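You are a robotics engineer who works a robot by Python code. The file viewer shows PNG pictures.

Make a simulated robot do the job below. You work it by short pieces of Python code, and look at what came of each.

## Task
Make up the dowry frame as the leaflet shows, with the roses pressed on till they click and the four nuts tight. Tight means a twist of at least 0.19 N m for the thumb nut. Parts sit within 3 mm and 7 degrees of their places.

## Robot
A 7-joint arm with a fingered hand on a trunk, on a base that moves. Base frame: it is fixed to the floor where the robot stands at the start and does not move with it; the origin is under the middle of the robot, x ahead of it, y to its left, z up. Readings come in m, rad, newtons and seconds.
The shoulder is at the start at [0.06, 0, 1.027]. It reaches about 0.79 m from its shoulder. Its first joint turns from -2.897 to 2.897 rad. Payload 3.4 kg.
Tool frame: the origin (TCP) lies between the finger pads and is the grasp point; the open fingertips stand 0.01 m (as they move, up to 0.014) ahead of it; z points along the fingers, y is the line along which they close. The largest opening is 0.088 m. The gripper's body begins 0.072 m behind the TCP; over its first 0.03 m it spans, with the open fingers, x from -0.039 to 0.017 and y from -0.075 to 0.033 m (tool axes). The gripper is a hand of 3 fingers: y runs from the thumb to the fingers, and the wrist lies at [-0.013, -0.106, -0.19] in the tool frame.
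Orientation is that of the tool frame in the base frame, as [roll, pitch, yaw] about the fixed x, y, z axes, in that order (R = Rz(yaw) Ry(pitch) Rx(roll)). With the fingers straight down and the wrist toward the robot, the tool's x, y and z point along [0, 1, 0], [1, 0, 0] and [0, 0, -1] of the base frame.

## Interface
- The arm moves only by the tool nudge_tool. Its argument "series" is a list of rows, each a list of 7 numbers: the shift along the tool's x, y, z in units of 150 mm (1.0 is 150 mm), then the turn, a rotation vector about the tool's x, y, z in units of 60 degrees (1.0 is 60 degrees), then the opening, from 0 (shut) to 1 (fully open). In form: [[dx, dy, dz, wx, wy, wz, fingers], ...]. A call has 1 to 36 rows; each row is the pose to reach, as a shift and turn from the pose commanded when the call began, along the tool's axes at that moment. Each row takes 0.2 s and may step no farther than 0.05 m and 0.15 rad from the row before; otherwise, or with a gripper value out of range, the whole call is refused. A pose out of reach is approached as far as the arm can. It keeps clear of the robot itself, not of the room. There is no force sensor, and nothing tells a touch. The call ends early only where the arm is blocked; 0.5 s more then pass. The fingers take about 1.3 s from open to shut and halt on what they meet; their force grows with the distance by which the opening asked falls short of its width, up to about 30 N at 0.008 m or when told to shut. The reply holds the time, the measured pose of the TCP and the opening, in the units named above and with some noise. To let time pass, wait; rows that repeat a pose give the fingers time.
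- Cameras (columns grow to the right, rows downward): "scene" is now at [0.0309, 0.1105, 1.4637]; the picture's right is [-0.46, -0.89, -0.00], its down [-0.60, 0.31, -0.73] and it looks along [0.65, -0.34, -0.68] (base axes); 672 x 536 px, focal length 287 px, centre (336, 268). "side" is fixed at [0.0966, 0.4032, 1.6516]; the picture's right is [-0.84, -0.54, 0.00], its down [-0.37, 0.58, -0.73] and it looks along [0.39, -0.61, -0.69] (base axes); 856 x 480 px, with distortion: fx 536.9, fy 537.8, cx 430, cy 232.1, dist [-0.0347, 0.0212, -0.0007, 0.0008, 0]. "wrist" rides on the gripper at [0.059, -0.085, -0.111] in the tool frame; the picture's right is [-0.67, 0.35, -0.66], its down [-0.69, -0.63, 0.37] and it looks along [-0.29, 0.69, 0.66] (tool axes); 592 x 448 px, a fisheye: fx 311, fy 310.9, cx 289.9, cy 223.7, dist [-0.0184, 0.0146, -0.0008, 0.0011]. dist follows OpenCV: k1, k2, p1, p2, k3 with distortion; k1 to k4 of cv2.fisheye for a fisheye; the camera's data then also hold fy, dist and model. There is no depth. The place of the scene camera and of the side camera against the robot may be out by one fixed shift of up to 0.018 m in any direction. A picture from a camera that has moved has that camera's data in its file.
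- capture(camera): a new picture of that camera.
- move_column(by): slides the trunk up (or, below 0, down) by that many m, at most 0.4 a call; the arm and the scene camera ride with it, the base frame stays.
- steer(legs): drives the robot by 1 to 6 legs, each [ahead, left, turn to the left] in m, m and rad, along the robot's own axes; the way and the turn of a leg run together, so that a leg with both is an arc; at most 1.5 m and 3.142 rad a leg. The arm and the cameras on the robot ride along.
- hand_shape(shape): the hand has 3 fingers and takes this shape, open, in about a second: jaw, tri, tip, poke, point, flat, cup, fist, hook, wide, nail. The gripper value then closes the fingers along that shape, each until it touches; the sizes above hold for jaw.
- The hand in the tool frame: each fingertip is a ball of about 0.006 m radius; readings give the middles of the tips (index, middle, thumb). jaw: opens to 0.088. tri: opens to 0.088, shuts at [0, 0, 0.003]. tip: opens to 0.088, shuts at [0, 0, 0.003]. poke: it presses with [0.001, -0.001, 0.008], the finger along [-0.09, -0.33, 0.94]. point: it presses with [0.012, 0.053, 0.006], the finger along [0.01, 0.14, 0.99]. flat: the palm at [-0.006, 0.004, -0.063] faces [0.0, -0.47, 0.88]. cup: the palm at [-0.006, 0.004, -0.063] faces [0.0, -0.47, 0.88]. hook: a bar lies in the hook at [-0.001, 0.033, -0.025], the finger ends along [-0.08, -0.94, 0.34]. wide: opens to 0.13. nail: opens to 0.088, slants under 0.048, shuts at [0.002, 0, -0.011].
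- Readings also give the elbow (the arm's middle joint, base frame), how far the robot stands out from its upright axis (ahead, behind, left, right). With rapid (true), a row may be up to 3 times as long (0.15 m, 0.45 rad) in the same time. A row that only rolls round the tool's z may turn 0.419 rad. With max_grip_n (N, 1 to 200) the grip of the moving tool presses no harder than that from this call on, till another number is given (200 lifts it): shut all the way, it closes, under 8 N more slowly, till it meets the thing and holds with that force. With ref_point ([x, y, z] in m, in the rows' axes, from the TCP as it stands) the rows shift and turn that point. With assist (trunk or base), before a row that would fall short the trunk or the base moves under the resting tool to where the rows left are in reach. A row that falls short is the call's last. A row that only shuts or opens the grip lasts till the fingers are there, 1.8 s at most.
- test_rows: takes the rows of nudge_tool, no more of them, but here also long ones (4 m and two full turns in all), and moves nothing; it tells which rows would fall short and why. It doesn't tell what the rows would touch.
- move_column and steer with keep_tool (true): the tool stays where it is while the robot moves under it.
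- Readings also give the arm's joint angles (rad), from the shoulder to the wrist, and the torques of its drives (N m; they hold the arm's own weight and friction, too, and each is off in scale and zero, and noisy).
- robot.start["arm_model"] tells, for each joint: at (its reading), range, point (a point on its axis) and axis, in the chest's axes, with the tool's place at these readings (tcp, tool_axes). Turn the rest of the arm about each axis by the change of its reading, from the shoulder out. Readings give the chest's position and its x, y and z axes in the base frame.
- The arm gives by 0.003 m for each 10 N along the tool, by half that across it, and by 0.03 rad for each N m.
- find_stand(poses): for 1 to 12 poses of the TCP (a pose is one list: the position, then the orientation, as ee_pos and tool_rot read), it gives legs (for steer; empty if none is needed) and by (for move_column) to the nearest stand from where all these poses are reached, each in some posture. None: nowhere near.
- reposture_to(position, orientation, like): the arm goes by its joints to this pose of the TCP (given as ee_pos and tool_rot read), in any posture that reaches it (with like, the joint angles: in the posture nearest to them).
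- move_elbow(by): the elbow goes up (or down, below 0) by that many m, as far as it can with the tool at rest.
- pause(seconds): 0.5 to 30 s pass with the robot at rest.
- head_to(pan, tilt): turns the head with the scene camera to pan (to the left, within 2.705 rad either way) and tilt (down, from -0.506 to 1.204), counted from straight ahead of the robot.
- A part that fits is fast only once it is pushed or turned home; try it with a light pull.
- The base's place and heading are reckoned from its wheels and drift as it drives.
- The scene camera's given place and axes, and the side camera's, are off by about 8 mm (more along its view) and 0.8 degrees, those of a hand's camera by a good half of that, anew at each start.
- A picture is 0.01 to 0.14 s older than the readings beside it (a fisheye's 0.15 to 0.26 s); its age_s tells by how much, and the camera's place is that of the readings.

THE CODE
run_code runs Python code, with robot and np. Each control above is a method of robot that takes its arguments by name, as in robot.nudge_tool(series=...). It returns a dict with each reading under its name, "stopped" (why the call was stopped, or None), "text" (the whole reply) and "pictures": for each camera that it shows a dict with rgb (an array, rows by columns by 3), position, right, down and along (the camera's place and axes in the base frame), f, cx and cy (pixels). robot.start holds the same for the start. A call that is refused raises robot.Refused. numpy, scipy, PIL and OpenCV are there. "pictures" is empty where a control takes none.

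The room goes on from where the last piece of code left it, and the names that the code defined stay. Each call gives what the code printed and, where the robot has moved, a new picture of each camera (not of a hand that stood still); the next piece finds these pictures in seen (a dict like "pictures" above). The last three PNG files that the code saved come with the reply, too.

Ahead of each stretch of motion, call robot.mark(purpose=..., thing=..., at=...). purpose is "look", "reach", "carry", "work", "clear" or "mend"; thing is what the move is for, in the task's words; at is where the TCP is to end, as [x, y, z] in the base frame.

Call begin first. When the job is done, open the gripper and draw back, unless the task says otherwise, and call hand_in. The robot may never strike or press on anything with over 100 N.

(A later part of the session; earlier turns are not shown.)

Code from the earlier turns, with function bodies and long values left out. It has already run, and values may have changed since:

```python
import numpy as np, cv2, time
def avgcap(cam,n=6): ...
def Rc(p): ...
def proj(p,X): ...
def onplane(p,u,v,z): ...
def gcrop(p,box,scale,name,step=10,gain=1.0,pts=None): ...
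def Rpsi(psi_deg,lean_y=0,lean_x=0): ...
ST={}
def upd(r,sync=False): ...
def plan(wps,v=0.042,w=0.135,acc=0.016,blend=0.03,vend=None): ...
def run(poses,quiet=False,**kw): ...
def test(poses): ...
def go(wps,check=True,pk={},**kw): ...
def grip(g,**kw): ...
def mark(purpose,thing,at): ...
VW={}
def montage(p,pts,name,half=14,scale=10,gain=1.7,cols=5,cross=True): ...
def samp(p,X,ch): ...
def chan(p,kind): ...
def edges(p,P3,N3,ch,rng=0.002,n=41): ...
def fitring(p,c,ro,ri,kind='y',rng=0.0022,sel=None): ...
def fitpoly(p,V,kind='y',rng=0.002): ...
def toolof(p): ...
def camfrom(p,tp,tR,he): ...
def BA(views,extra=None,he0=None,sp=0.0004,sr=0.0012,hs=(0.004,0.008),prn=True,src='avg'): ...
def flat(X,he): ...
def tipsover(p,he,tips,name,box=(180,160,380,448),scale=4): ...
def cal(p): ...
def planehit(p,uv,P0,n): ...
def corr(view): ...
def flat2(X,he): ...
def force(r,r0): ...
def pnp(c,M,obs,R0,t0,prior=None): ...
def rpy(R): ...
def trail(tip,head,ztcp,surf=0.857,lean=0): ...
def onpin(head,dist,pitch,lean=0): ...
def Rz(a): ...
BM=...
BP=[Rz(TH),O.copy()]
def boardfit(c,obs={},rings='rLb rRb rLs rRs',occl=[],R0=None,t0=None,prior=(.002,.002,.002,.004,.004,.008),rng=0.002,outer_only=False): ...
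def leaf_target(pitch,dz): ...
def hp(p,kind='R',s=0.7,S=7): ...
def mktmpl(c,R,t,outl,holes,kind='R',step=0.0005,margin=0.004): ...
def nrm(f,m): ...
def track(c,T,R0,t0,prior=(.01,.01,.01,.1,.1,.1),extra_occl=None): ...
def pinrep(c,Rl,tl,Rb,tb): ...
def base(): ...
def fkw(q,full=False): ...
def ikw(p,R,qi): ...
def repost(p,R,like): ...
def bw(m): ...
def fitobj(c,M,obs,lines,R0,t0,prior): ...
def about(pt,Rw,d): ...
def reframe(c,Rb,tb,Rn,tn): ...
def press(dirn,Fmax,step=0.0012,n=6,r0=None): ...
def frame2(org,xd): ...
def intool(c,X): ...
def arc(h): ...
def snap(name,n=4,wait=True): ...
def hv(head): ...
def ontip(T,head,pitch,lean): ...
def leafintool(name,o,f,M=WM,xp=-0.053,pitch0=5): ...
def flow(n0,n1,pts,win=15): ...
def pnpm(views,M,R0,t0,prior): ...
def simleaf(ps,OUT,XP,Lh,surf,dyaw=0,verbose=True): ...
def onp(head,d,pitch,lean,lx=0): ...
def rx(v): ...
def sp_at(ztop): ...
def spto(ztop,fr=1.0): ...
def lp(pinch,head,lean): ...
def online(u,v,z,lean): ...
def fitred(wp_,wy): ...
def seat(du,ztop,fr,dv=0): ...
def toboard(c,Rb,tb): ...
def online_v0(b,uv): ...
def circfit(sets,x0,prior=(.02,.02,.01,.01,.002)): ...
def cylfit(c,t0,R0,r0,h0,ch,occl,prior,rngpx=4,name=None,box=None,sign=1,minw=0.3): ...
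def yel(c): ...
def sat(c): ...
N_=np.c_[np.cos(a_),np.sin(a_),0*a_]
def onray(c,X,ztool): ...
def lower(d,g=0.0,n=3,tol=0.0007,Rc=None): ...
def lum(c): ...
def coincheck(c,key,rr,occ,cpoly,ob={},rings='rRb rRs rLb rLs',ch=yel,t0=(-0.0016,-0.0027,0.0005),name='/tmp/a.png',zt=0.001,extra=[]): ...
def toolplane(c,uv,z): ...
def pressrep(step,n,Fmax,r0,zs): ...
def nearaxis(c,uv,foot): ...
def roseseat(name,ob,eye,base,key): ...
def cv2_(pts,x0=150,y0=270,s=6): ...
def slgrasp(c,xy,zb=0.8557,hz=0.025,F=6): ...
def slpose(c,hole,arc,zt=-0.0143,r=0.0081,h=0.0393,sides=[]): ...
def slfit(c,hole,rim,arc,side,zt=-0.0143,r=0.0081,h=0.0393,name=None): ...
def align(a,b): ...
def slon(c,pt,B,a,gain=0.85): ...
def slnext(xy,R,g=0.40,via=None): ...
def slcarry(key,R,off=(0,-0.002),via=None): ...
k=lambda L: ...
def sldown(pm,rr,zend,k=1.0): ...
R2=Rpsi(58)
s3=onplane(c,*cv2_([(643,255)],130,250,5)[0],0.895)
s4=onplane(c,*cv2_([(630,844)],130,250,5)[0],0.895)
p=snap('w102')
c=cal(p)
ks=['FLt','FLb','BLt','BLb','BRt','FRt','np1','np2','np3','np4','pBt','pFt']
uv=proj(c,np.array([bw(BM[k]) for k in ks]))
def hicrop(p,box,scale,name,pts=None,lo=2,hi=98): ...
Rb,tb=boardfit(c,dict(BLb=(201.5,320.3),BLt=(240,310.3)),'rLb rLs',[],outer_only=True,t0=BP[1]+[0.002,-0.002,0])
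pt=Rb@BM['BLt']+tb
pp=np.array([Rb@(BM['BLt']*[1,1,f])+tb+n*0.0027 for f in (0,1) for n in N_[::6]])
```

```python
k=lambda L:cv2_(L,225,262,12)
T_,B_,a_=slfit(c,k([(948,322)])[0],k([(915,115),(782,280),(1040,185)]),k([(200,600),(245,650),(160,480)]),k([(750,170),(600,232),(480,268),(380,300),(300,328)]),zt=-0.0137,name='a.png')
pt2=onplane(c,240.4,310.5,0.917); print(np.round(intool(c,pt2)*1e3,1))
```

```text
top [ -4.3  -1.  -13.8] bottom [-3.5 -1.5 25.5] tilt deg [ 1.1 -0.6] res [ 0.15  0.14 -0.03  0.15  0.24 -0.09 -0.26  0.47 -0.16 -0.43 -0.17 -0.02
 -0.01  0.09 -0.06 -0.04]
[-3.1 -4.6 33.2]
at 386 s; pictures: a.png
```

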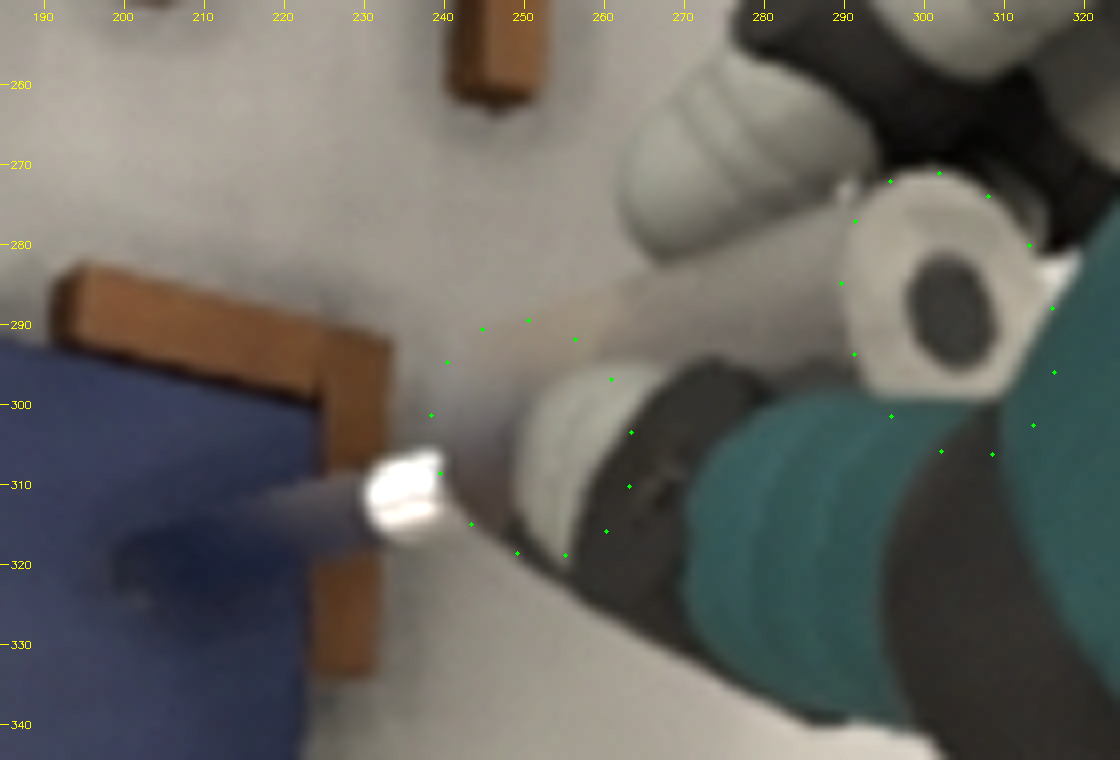

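```python
pm,rr=slon(c,(pt+pt2)/2,B_+[0.0002,-0.0002,0],a_,gain=0.6)
p=snap('w103'); gcrop(p,(185,250,325,345),8,'a.png',10,2.0)
print(np.round((ST['p']-pm)*1e3,1),np.round(force(ST['r'],rr),1))
```

```text
d [-2.5 -2.4 -6.1]
miss [ 1.2  1.  -1.5] [-0.5 -0.7  1.2]
miss [ 1.  -0.1 -2.1] [0.1 0.1 0.1]
down 5.5 xy [-1.3 -0. ] F [-0.3 -0.8  1.4]
[-1.4  0.1 -3.4] [ 0.4 -0.   0. ]
at 389 s; pictures: scene, wrist, side, a.png
```

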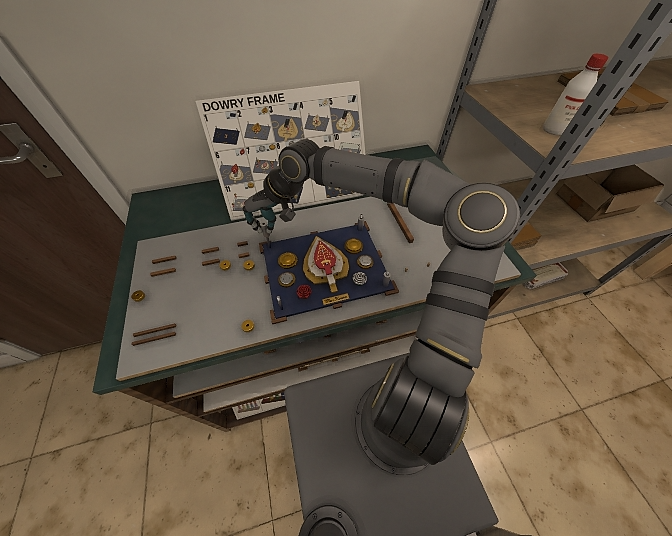

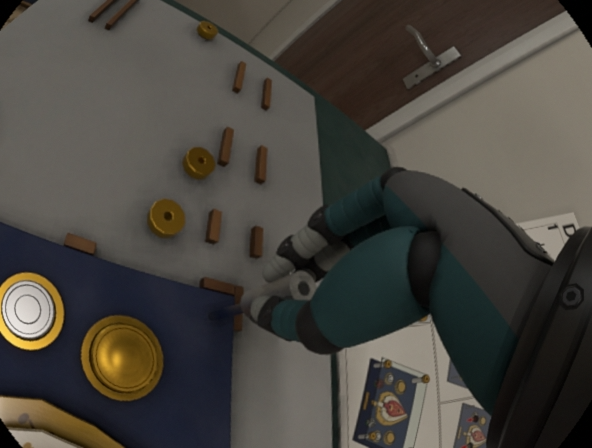

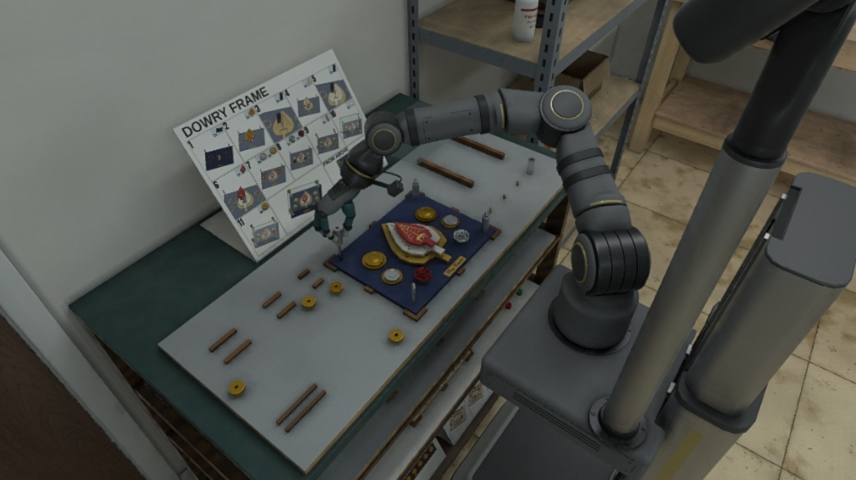

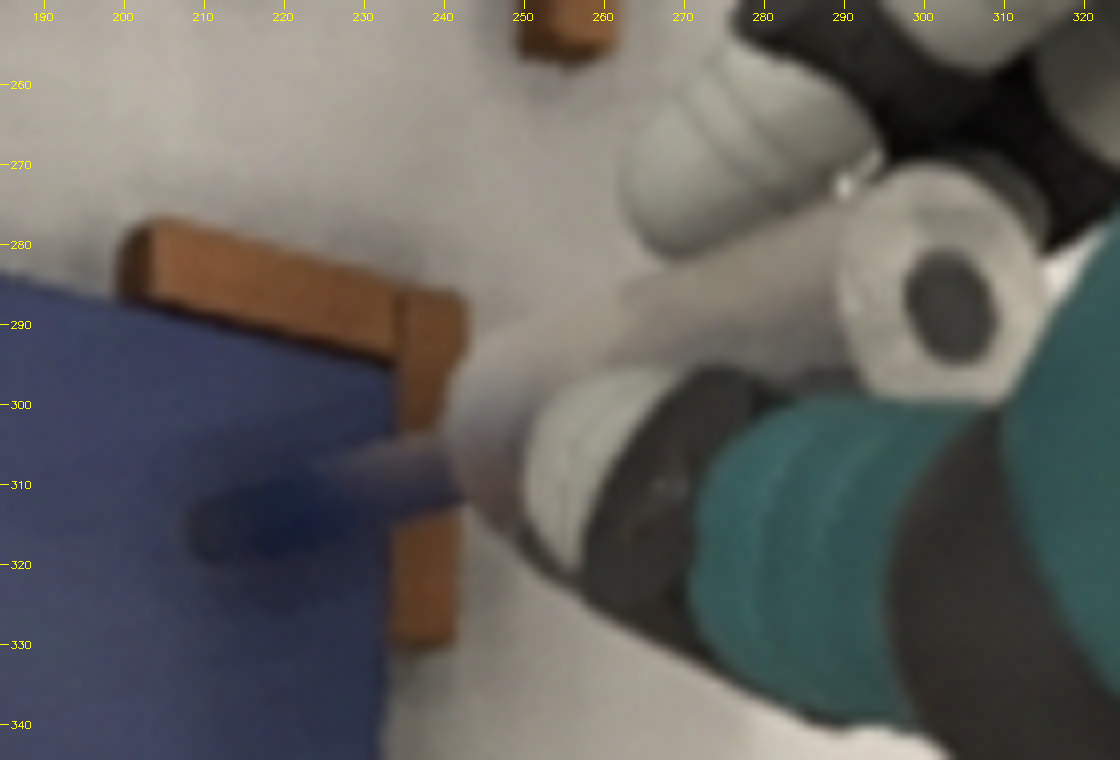

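```python
sldown(pm,rr,pm[2]-0.0015-0.0508+0.0008)
p=snap('w104'); gcrop(p,(185,220,345,345),7,'a.png',10,2.0)
```

```text
z miss 1.4 xy [ 1.4 -1.2] F [-0.3 -0.6  2.1]
at 391 s; pictures: scene, wrist, side, a.png
```

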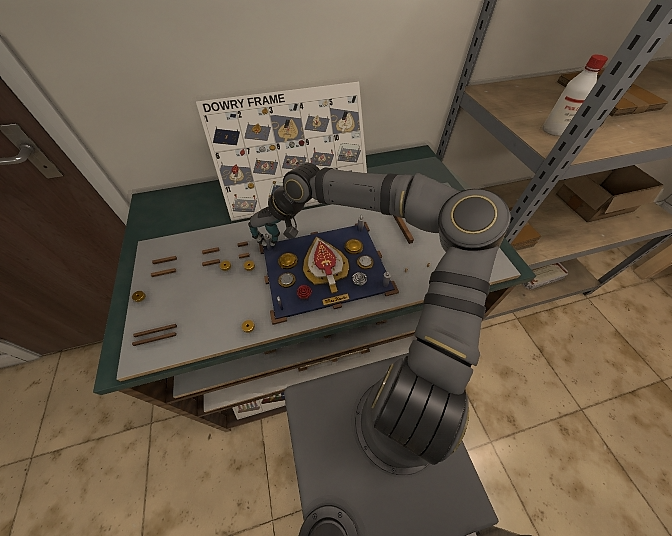

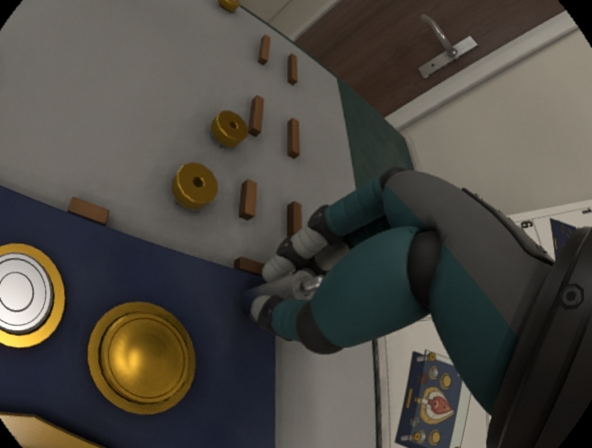

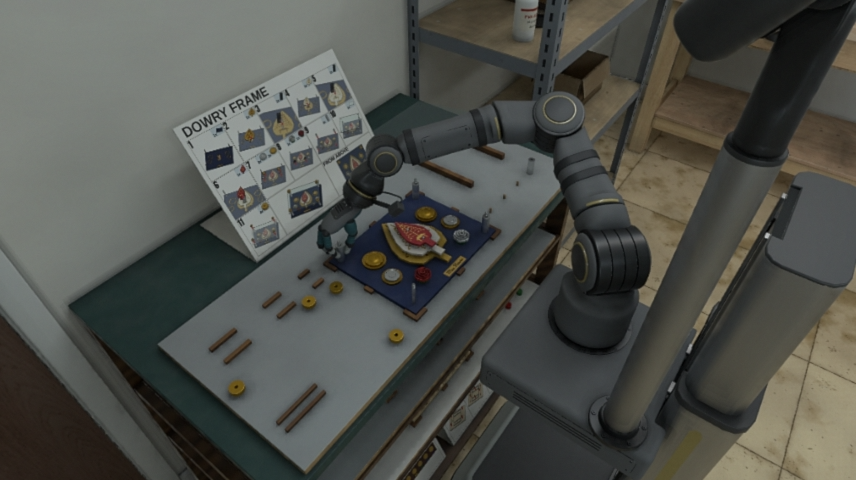

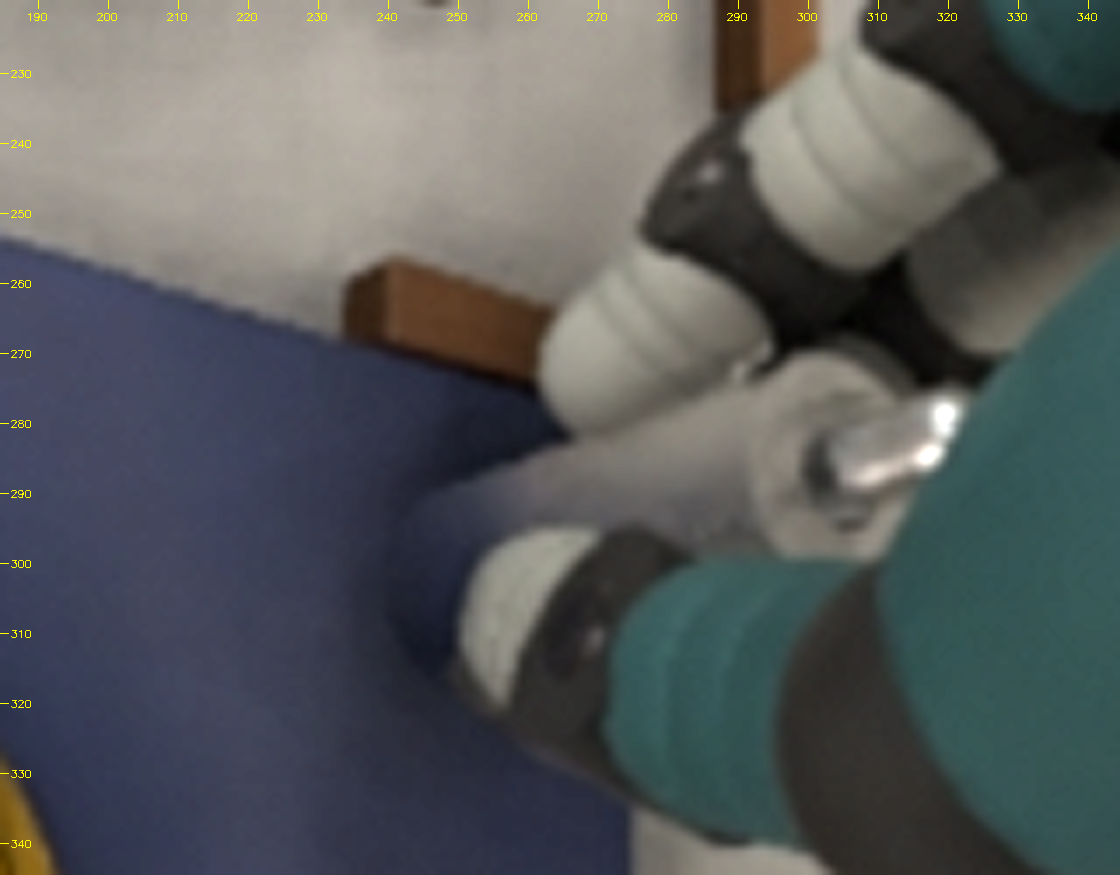

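```python
R3=Rpsi(50)
slnext(s4[:2]+[0.0005,0],R3)
print(ST['r']['elbow'])
p=snap('w105'); gcrop(p,(130,250,300,448),5,'a.png',10,1.3)
```

```text
t 396.3 stop None p [0.4463, -0.6035, 0.9136] err mm [-1.  -1.8  1.1] deg [ 0.11 -0.01  0.2 ] gap 0.0351 tips [[0.0055, 0.0236, 0.0037], [-0.0094, 0.0243, 0.0045], [-0.0004, -0.0242, 0.0022]]
   q [1.742, 1.403, 1.635, 1.281, -0.792, 1.557, -1.367] tau [0.25, -11.36, 6.46, -0.36, 0.46, -0.14, 0.07] base [0.109, -0.2492, -0.075] chest z 1.02
[0.1398, -0.5078, 1.0654]
at 397 s; pictures: scene, wrist, side, a.png
```

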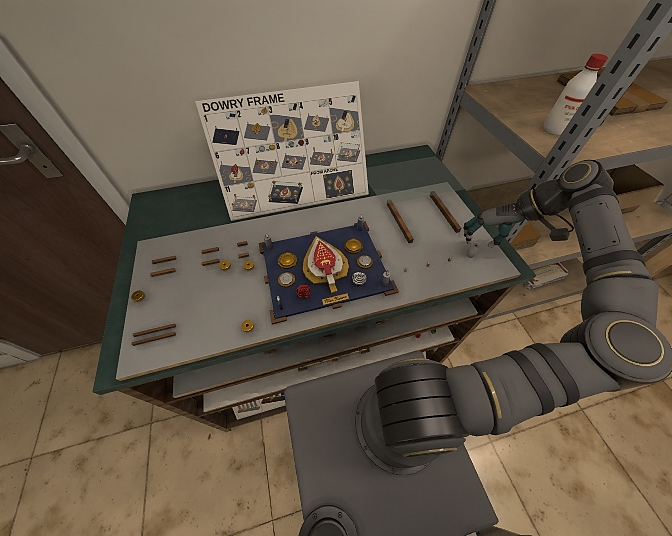

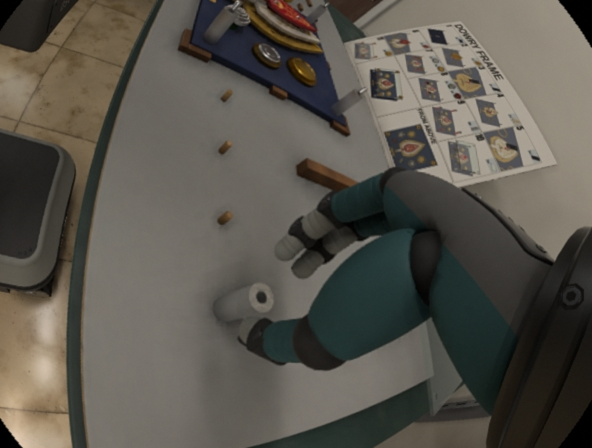

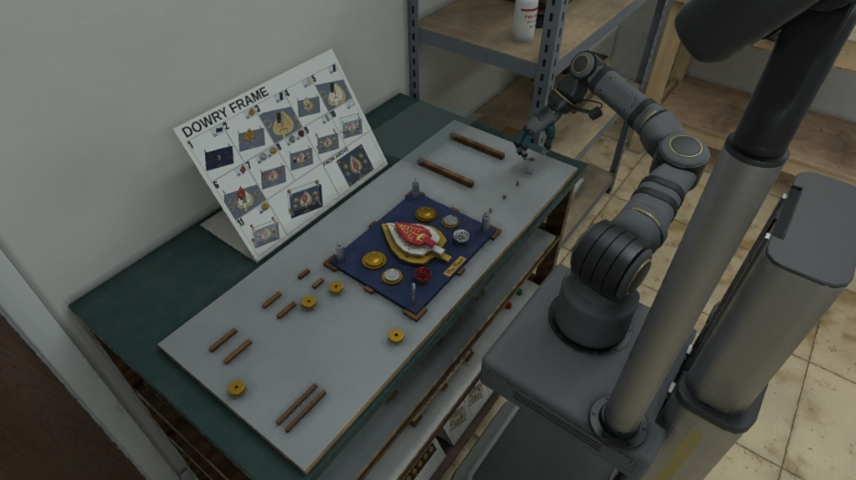

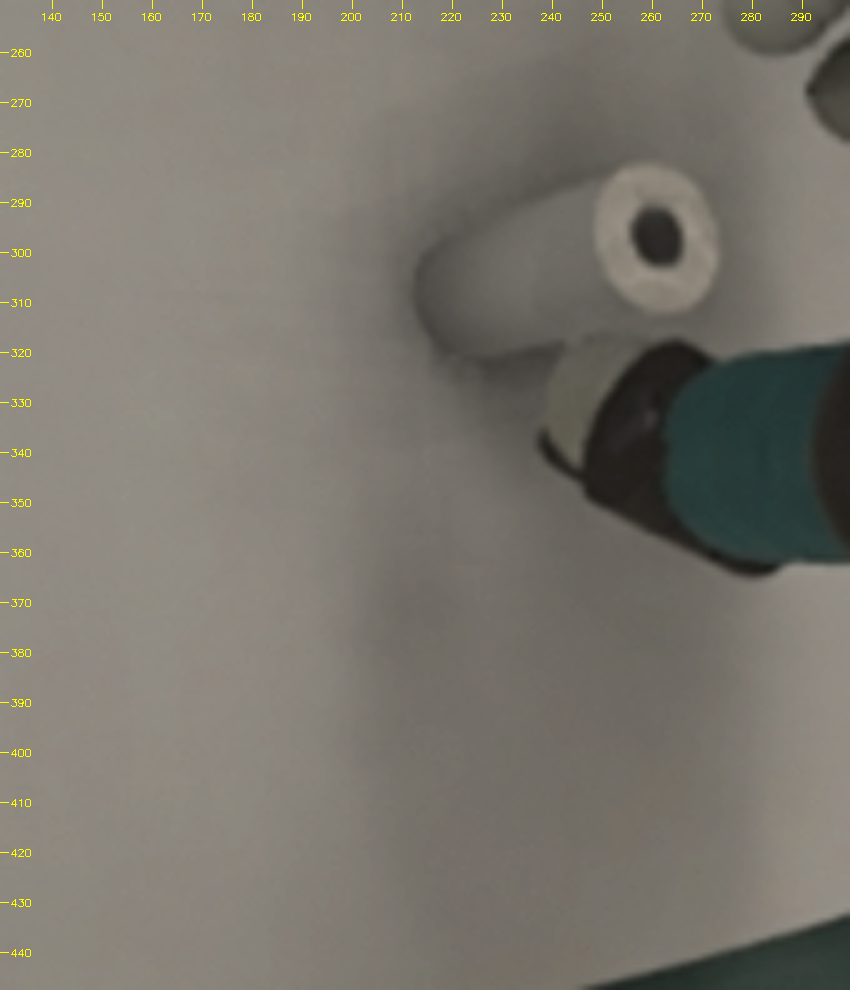

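```python
c=cal(VW['w105'])
s4=onplane(c,*cv2_([(657,237)],130,250,5)[0],0.895); print(s4)
rA=slgrasp(c,s4[:2]); zg=ST['p'][2]
upd(robot.pause(seconds=0.5)); print(ST['r']['finger_gap'],zg)
R4=Rpsi(80)
slcarry('FLt',R4,off=(0.0,-0.003),via=([0.475,-0.32,0.96],Rpsi(72),0.0))
p=snap('w106'); gcrop(p,(185,250,325,345),8,'a.png',10,2.0)
c=cal(p); ks=['FLt','FLb','BLt','BLb','BRt','FRt','np1','np2','np3','np4','pBt','pFt']; uv=proj(c,np.array([bw(BM[k]) for k in ks])); print(dict(zip(ks,np.round(uv,1).tolist())))
gcrop(c,(0,0,592,448),2,'b.png',20,1.5,pts=uv)
```

```text
[ 0.44888637 -0.60323585  0.895     ]
miss mm [ 1.2 -0.9 -0.3] F [-0.4 -0.2  0.6]
miss mm [-1.8 -2.   0. ] F [ 0.1  0.1 -0.3]
t 401.0 stop None p [0.4511, -0.5996, 0.8807] err mm [-0.2  1.4  1.3] deg [0.05 0.11 0.15] gap 0.0104 tips [[0.0047, 0.0068, 0.0029], [-0.0089, 0.0045, 0.003], [-0.0001, -0.0174, 0.0022]]
   q [1.742, 1.443, 1.585, 1.314, -0.817, 1.491, -1.384] tau [0.0, -10.63, 6.27, -0.73, 0.4, -0.04, -0.01] base [0.109, -0.2491, -0.075] chest z 1.02
0.0089 0.8807
t 405.5 stop None p [0.4522, -0.1077, 0.9496] err mm [ 0.1 -0.2 -1.2] deg [ 0.09 -0.36 -0.06] gap 0.0083 tips [[0.0047, 0.0068, 0.0029], [-0.0089, 0.0041, 0.0027], [0.0006, -0.0154, 0.0025]]
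   q [1.26, 1.03, 1.873, 2.274, -0.644, 0.852, -0.56] tau [0.23, -4.27, 5.37, -2.63, 0.31, -0.4, 0.07] base [0.109, -0.2492, -0.075] chest z 1.0216
{'FLt': [240.1, 304.8], 'FLb': [200.4, 316.3], 'BLt': [401.9, 402.3], 'BLb': [356.8, 403.8], 'BRt': [330.6, 657.0], 'FRt': [77.9, 694.2], 'np1': [142.2, 437.0], 'np2': [107.5, 517.1], 'np3': [85.1, 508.9], 'np4': [121.5, 427.1], 'pBt': [294.9, 528.8], 'pFt': [248.5, 524.5]}
at 406 s; pictures: scene, wrist, side, a.png, b.png
```

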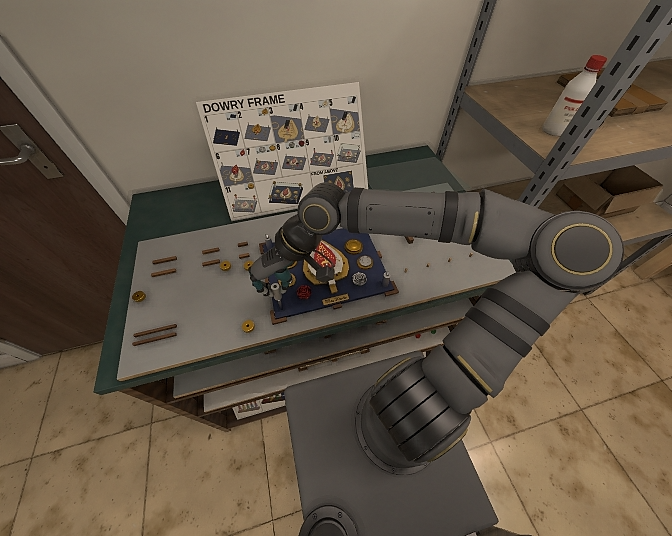

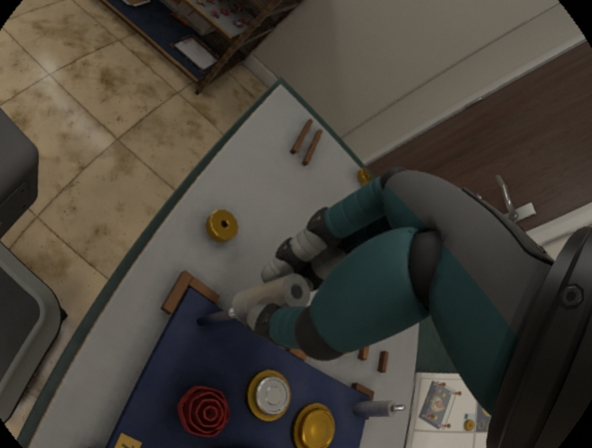

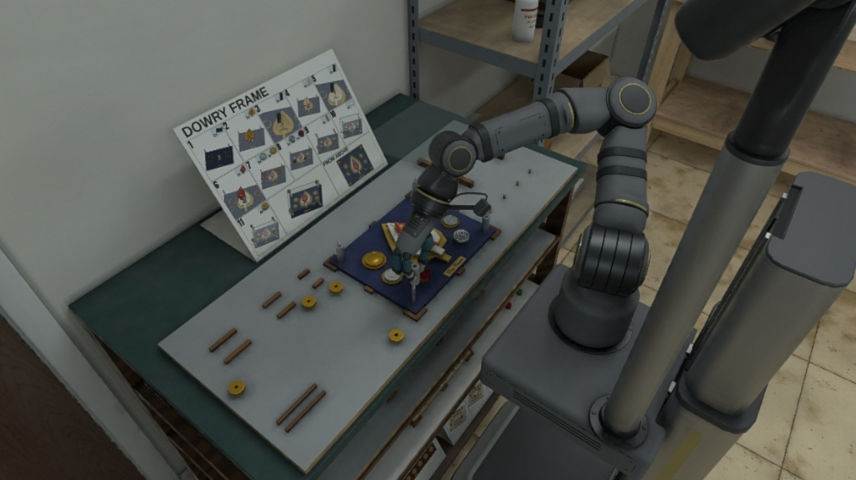

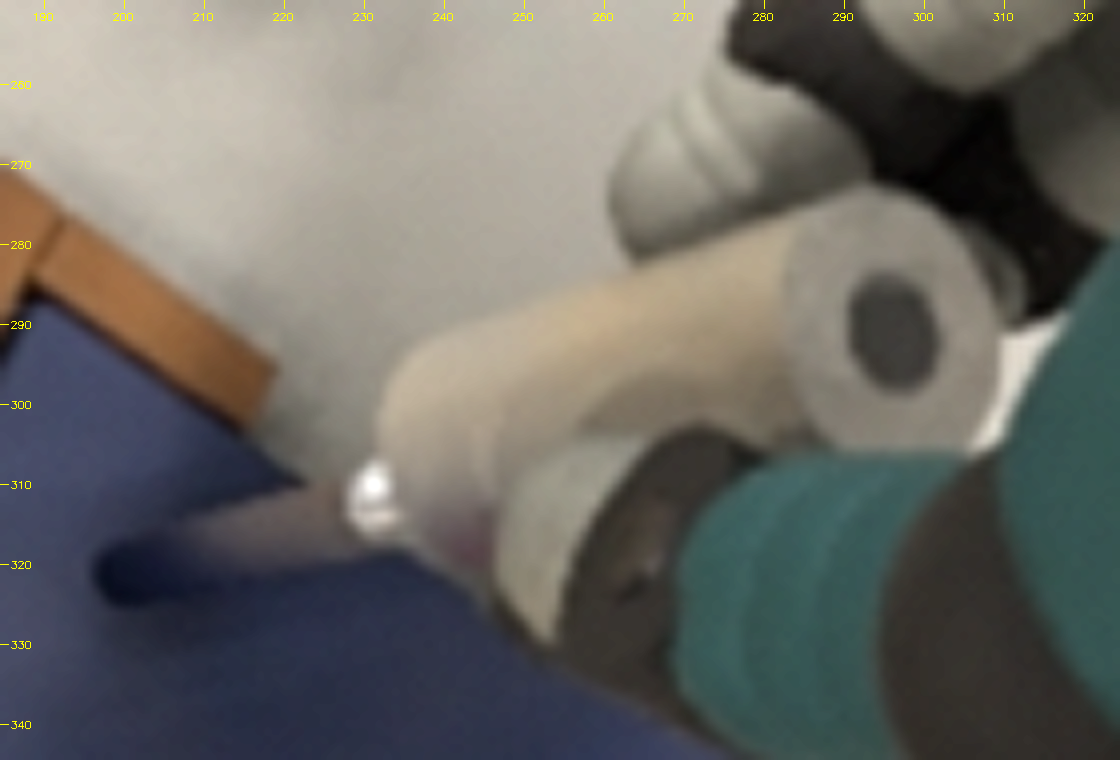

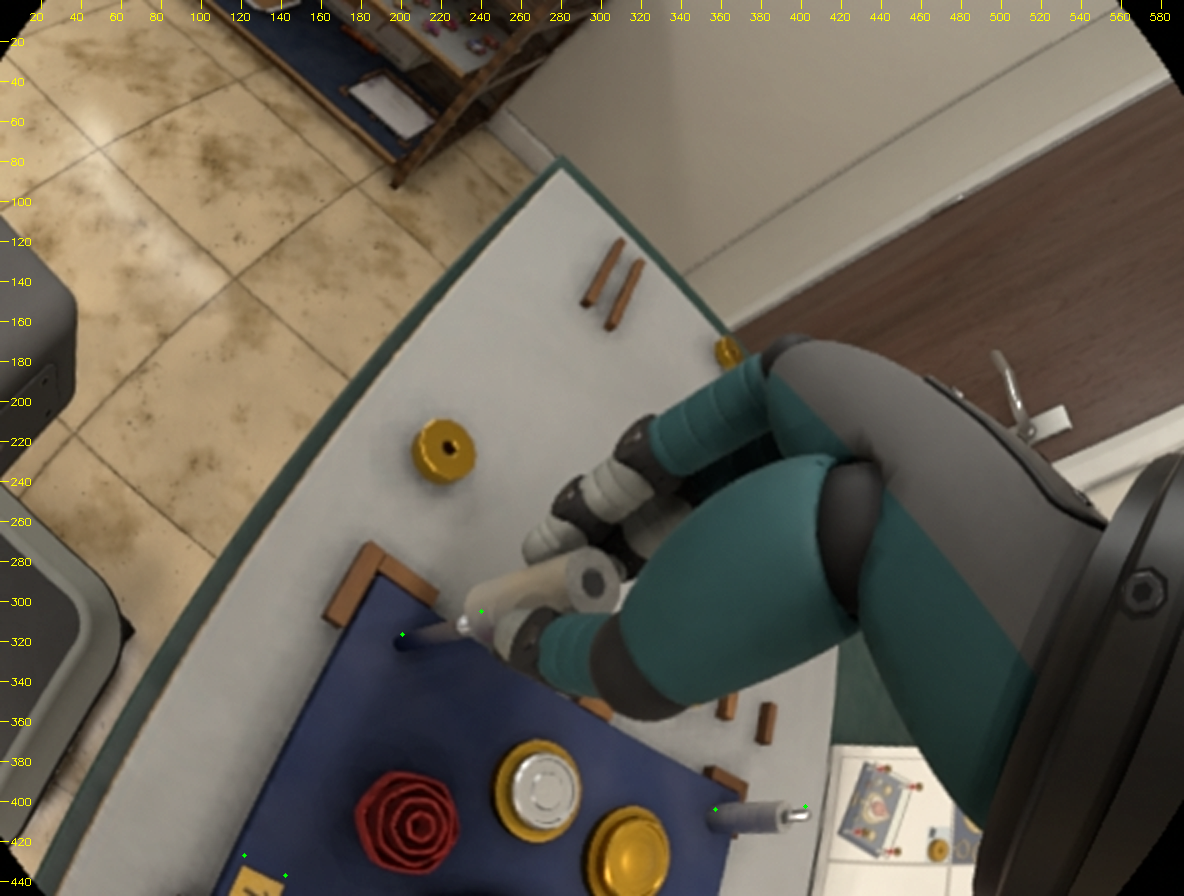

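```python
Rb,tb=boardfit(c,dict(FLb=(198.8,320.7),FLt=(238,310),np1=(141.3,441.5),np4=(120.8,431.7),BLt=(402.3,407.3)),'rLb rLs',[],outer_only=True,t0=BP[1]+[0.0,-0.003,0])
pt=Rb@BM['FLt']+tb; print('post top',np.round(pt,4),proj(c,pt),'in tool',np.round(intool(c,pt)*1e3,1))
k=lambda L:cv2_(L,185,250,8)
T_,B_,a_=slfit(c,k([(894,333)])[0],k([(865,184),(782,290),(1002,350),(975,440),(950,220)]),k([(378,430),(388,388),(415,352),(410,530),(470,572)]),k([(480,320),(560,293),(640,264),(780,215)]),zt=-0.0143,name='a.png')
pm,rr=slon(c,pt,B_,a_,gain=0.7)
p=snap('w107'); gcrop(p,(185,250,325,345),8,'b.png',10,2.0)
print(np.round((ST['p']-pm)*1e3,1),np.round(force(ST['r'],rr),1))
```

```text
board shift [ 0.1 -0.7  0.6 -1.1 -1.9 -7.4] edge pts 81 med px 0.2 {'FLb': [1.4, 0.2], 'FLt': [2.0, 0.3], 'np1': [0.0, 0.2], 'np4': [-0.2, 0.0], 'BLt': [0.0, -0.2]}
post top [ 0.4547 -0.1109  0.9171] [239.97869647 310.2508717 ] in tool [-3.4 -3.9 34.5]
top [ -1.1  -5.  -14.2] bottom [-0.7 -5.  25.1] tilt deg [ 0.6 -0. ] res [-0.02 -0.23  0.04 -0.18 -0.02 -0.31  0.26  0.   -0.03 -0.08  0.01  0.07
  0.11  0.01  0.   -0.13  0.05 -0.    0.04]
d [ 2.8  0.7 -7.9]
miss [ 0.2 -0.2  0.9] [-0.4 -0.9  1.2]
down 6.2 xy [-0.9 -0.2] F [ 0.2  0.  -0. ]
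[-1.  -0.3 -7.1] [ 0.4  0.7 -0.8]
at 409 s; pictures: scene, wrist, side, a.png, b.png
```

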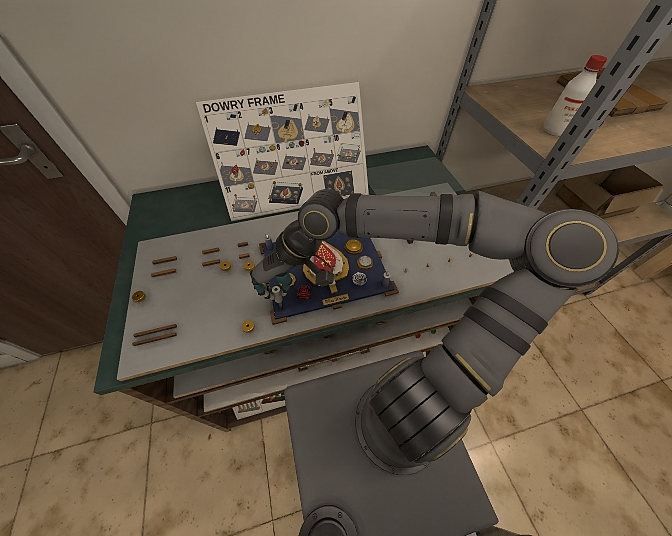

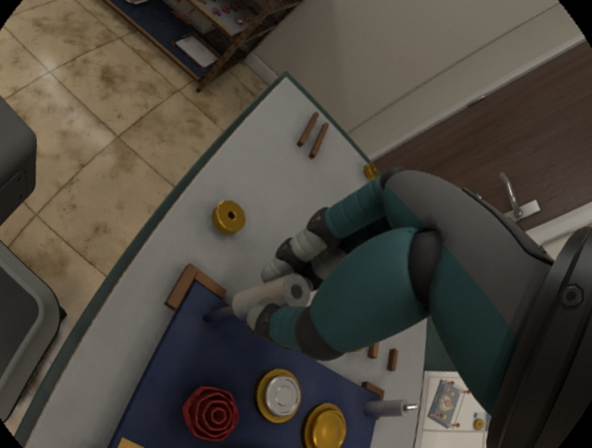

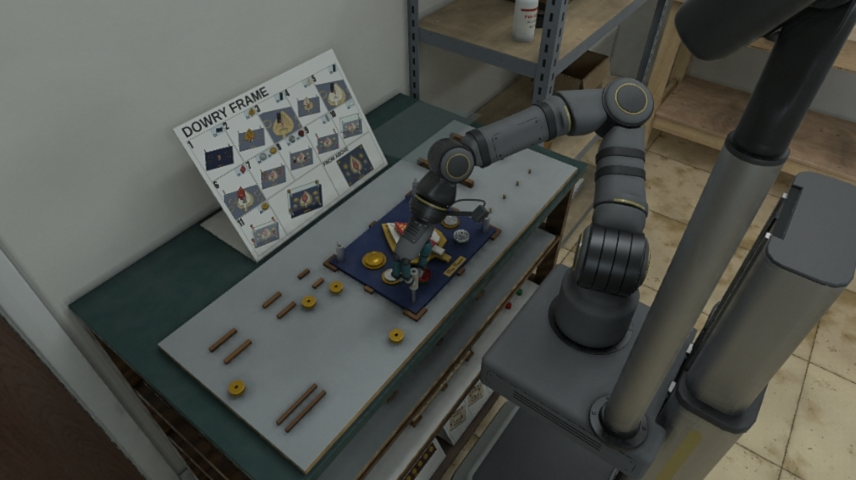

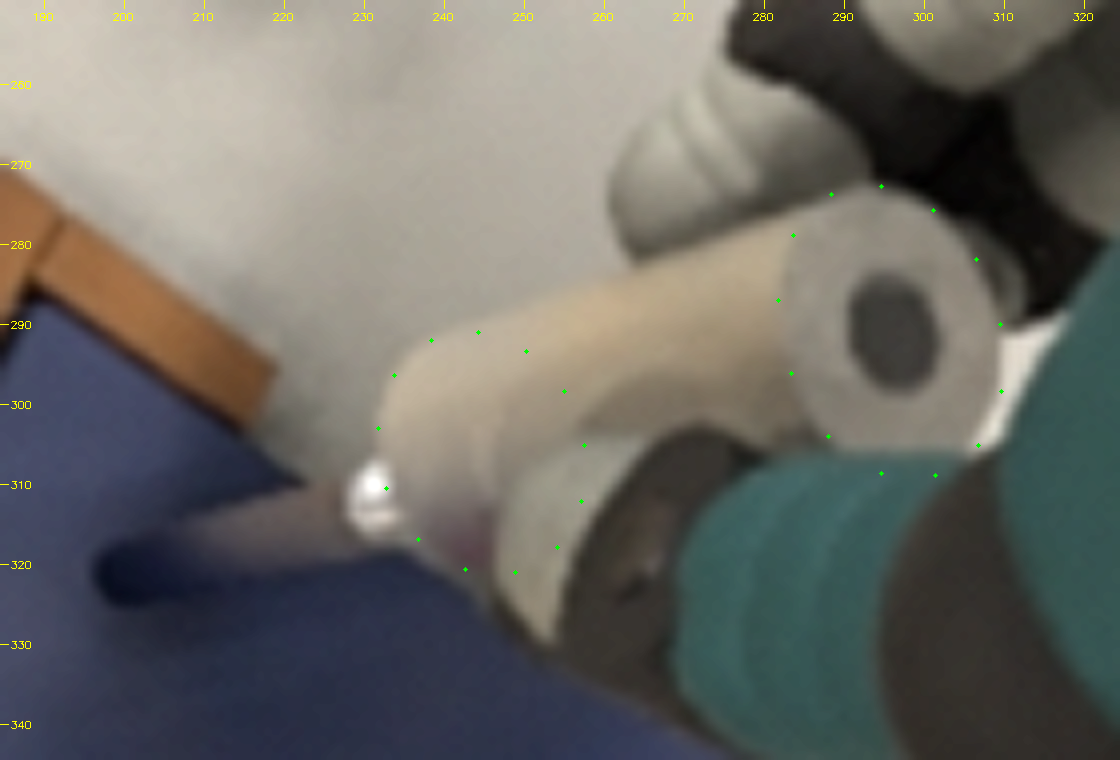

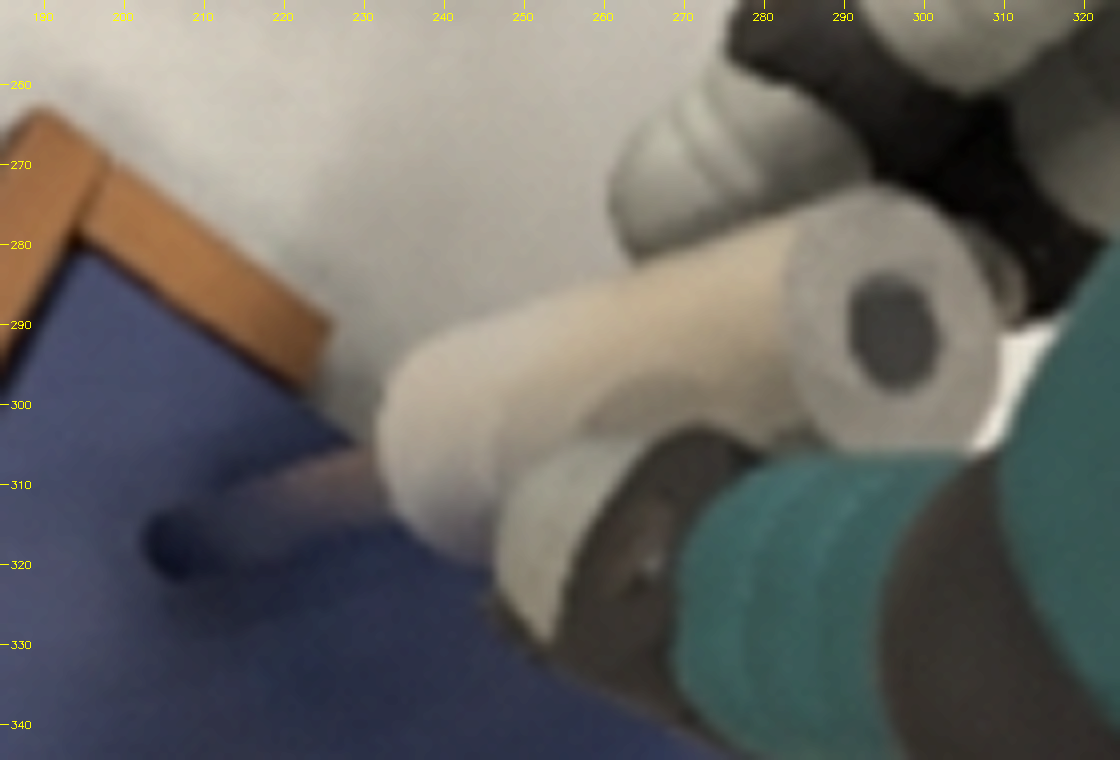

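```python
sldown(pm+[-0.0007,-0.0002,0],rr,pm[2]-0.0015-0.0508+0.0005)
p=snap('w108'); gcrop(p,(185,220,345,345),7,'a.png',10,2.0)
sc=avgcap('scene',4); gcrop(sc,(330,130,560,300),5,'b.png',10,1.5)
sd=avgcap('side',4); gcrop(sd,(380,70,600,220),5,'c.png',10,1.8)
```

```text
z miss 1.2 xy [1.3 0.2] F [-0.2 -0.1  1.2]
at 411 s; pictures: scene, wrist, side, a.png, b.png, c.png
```

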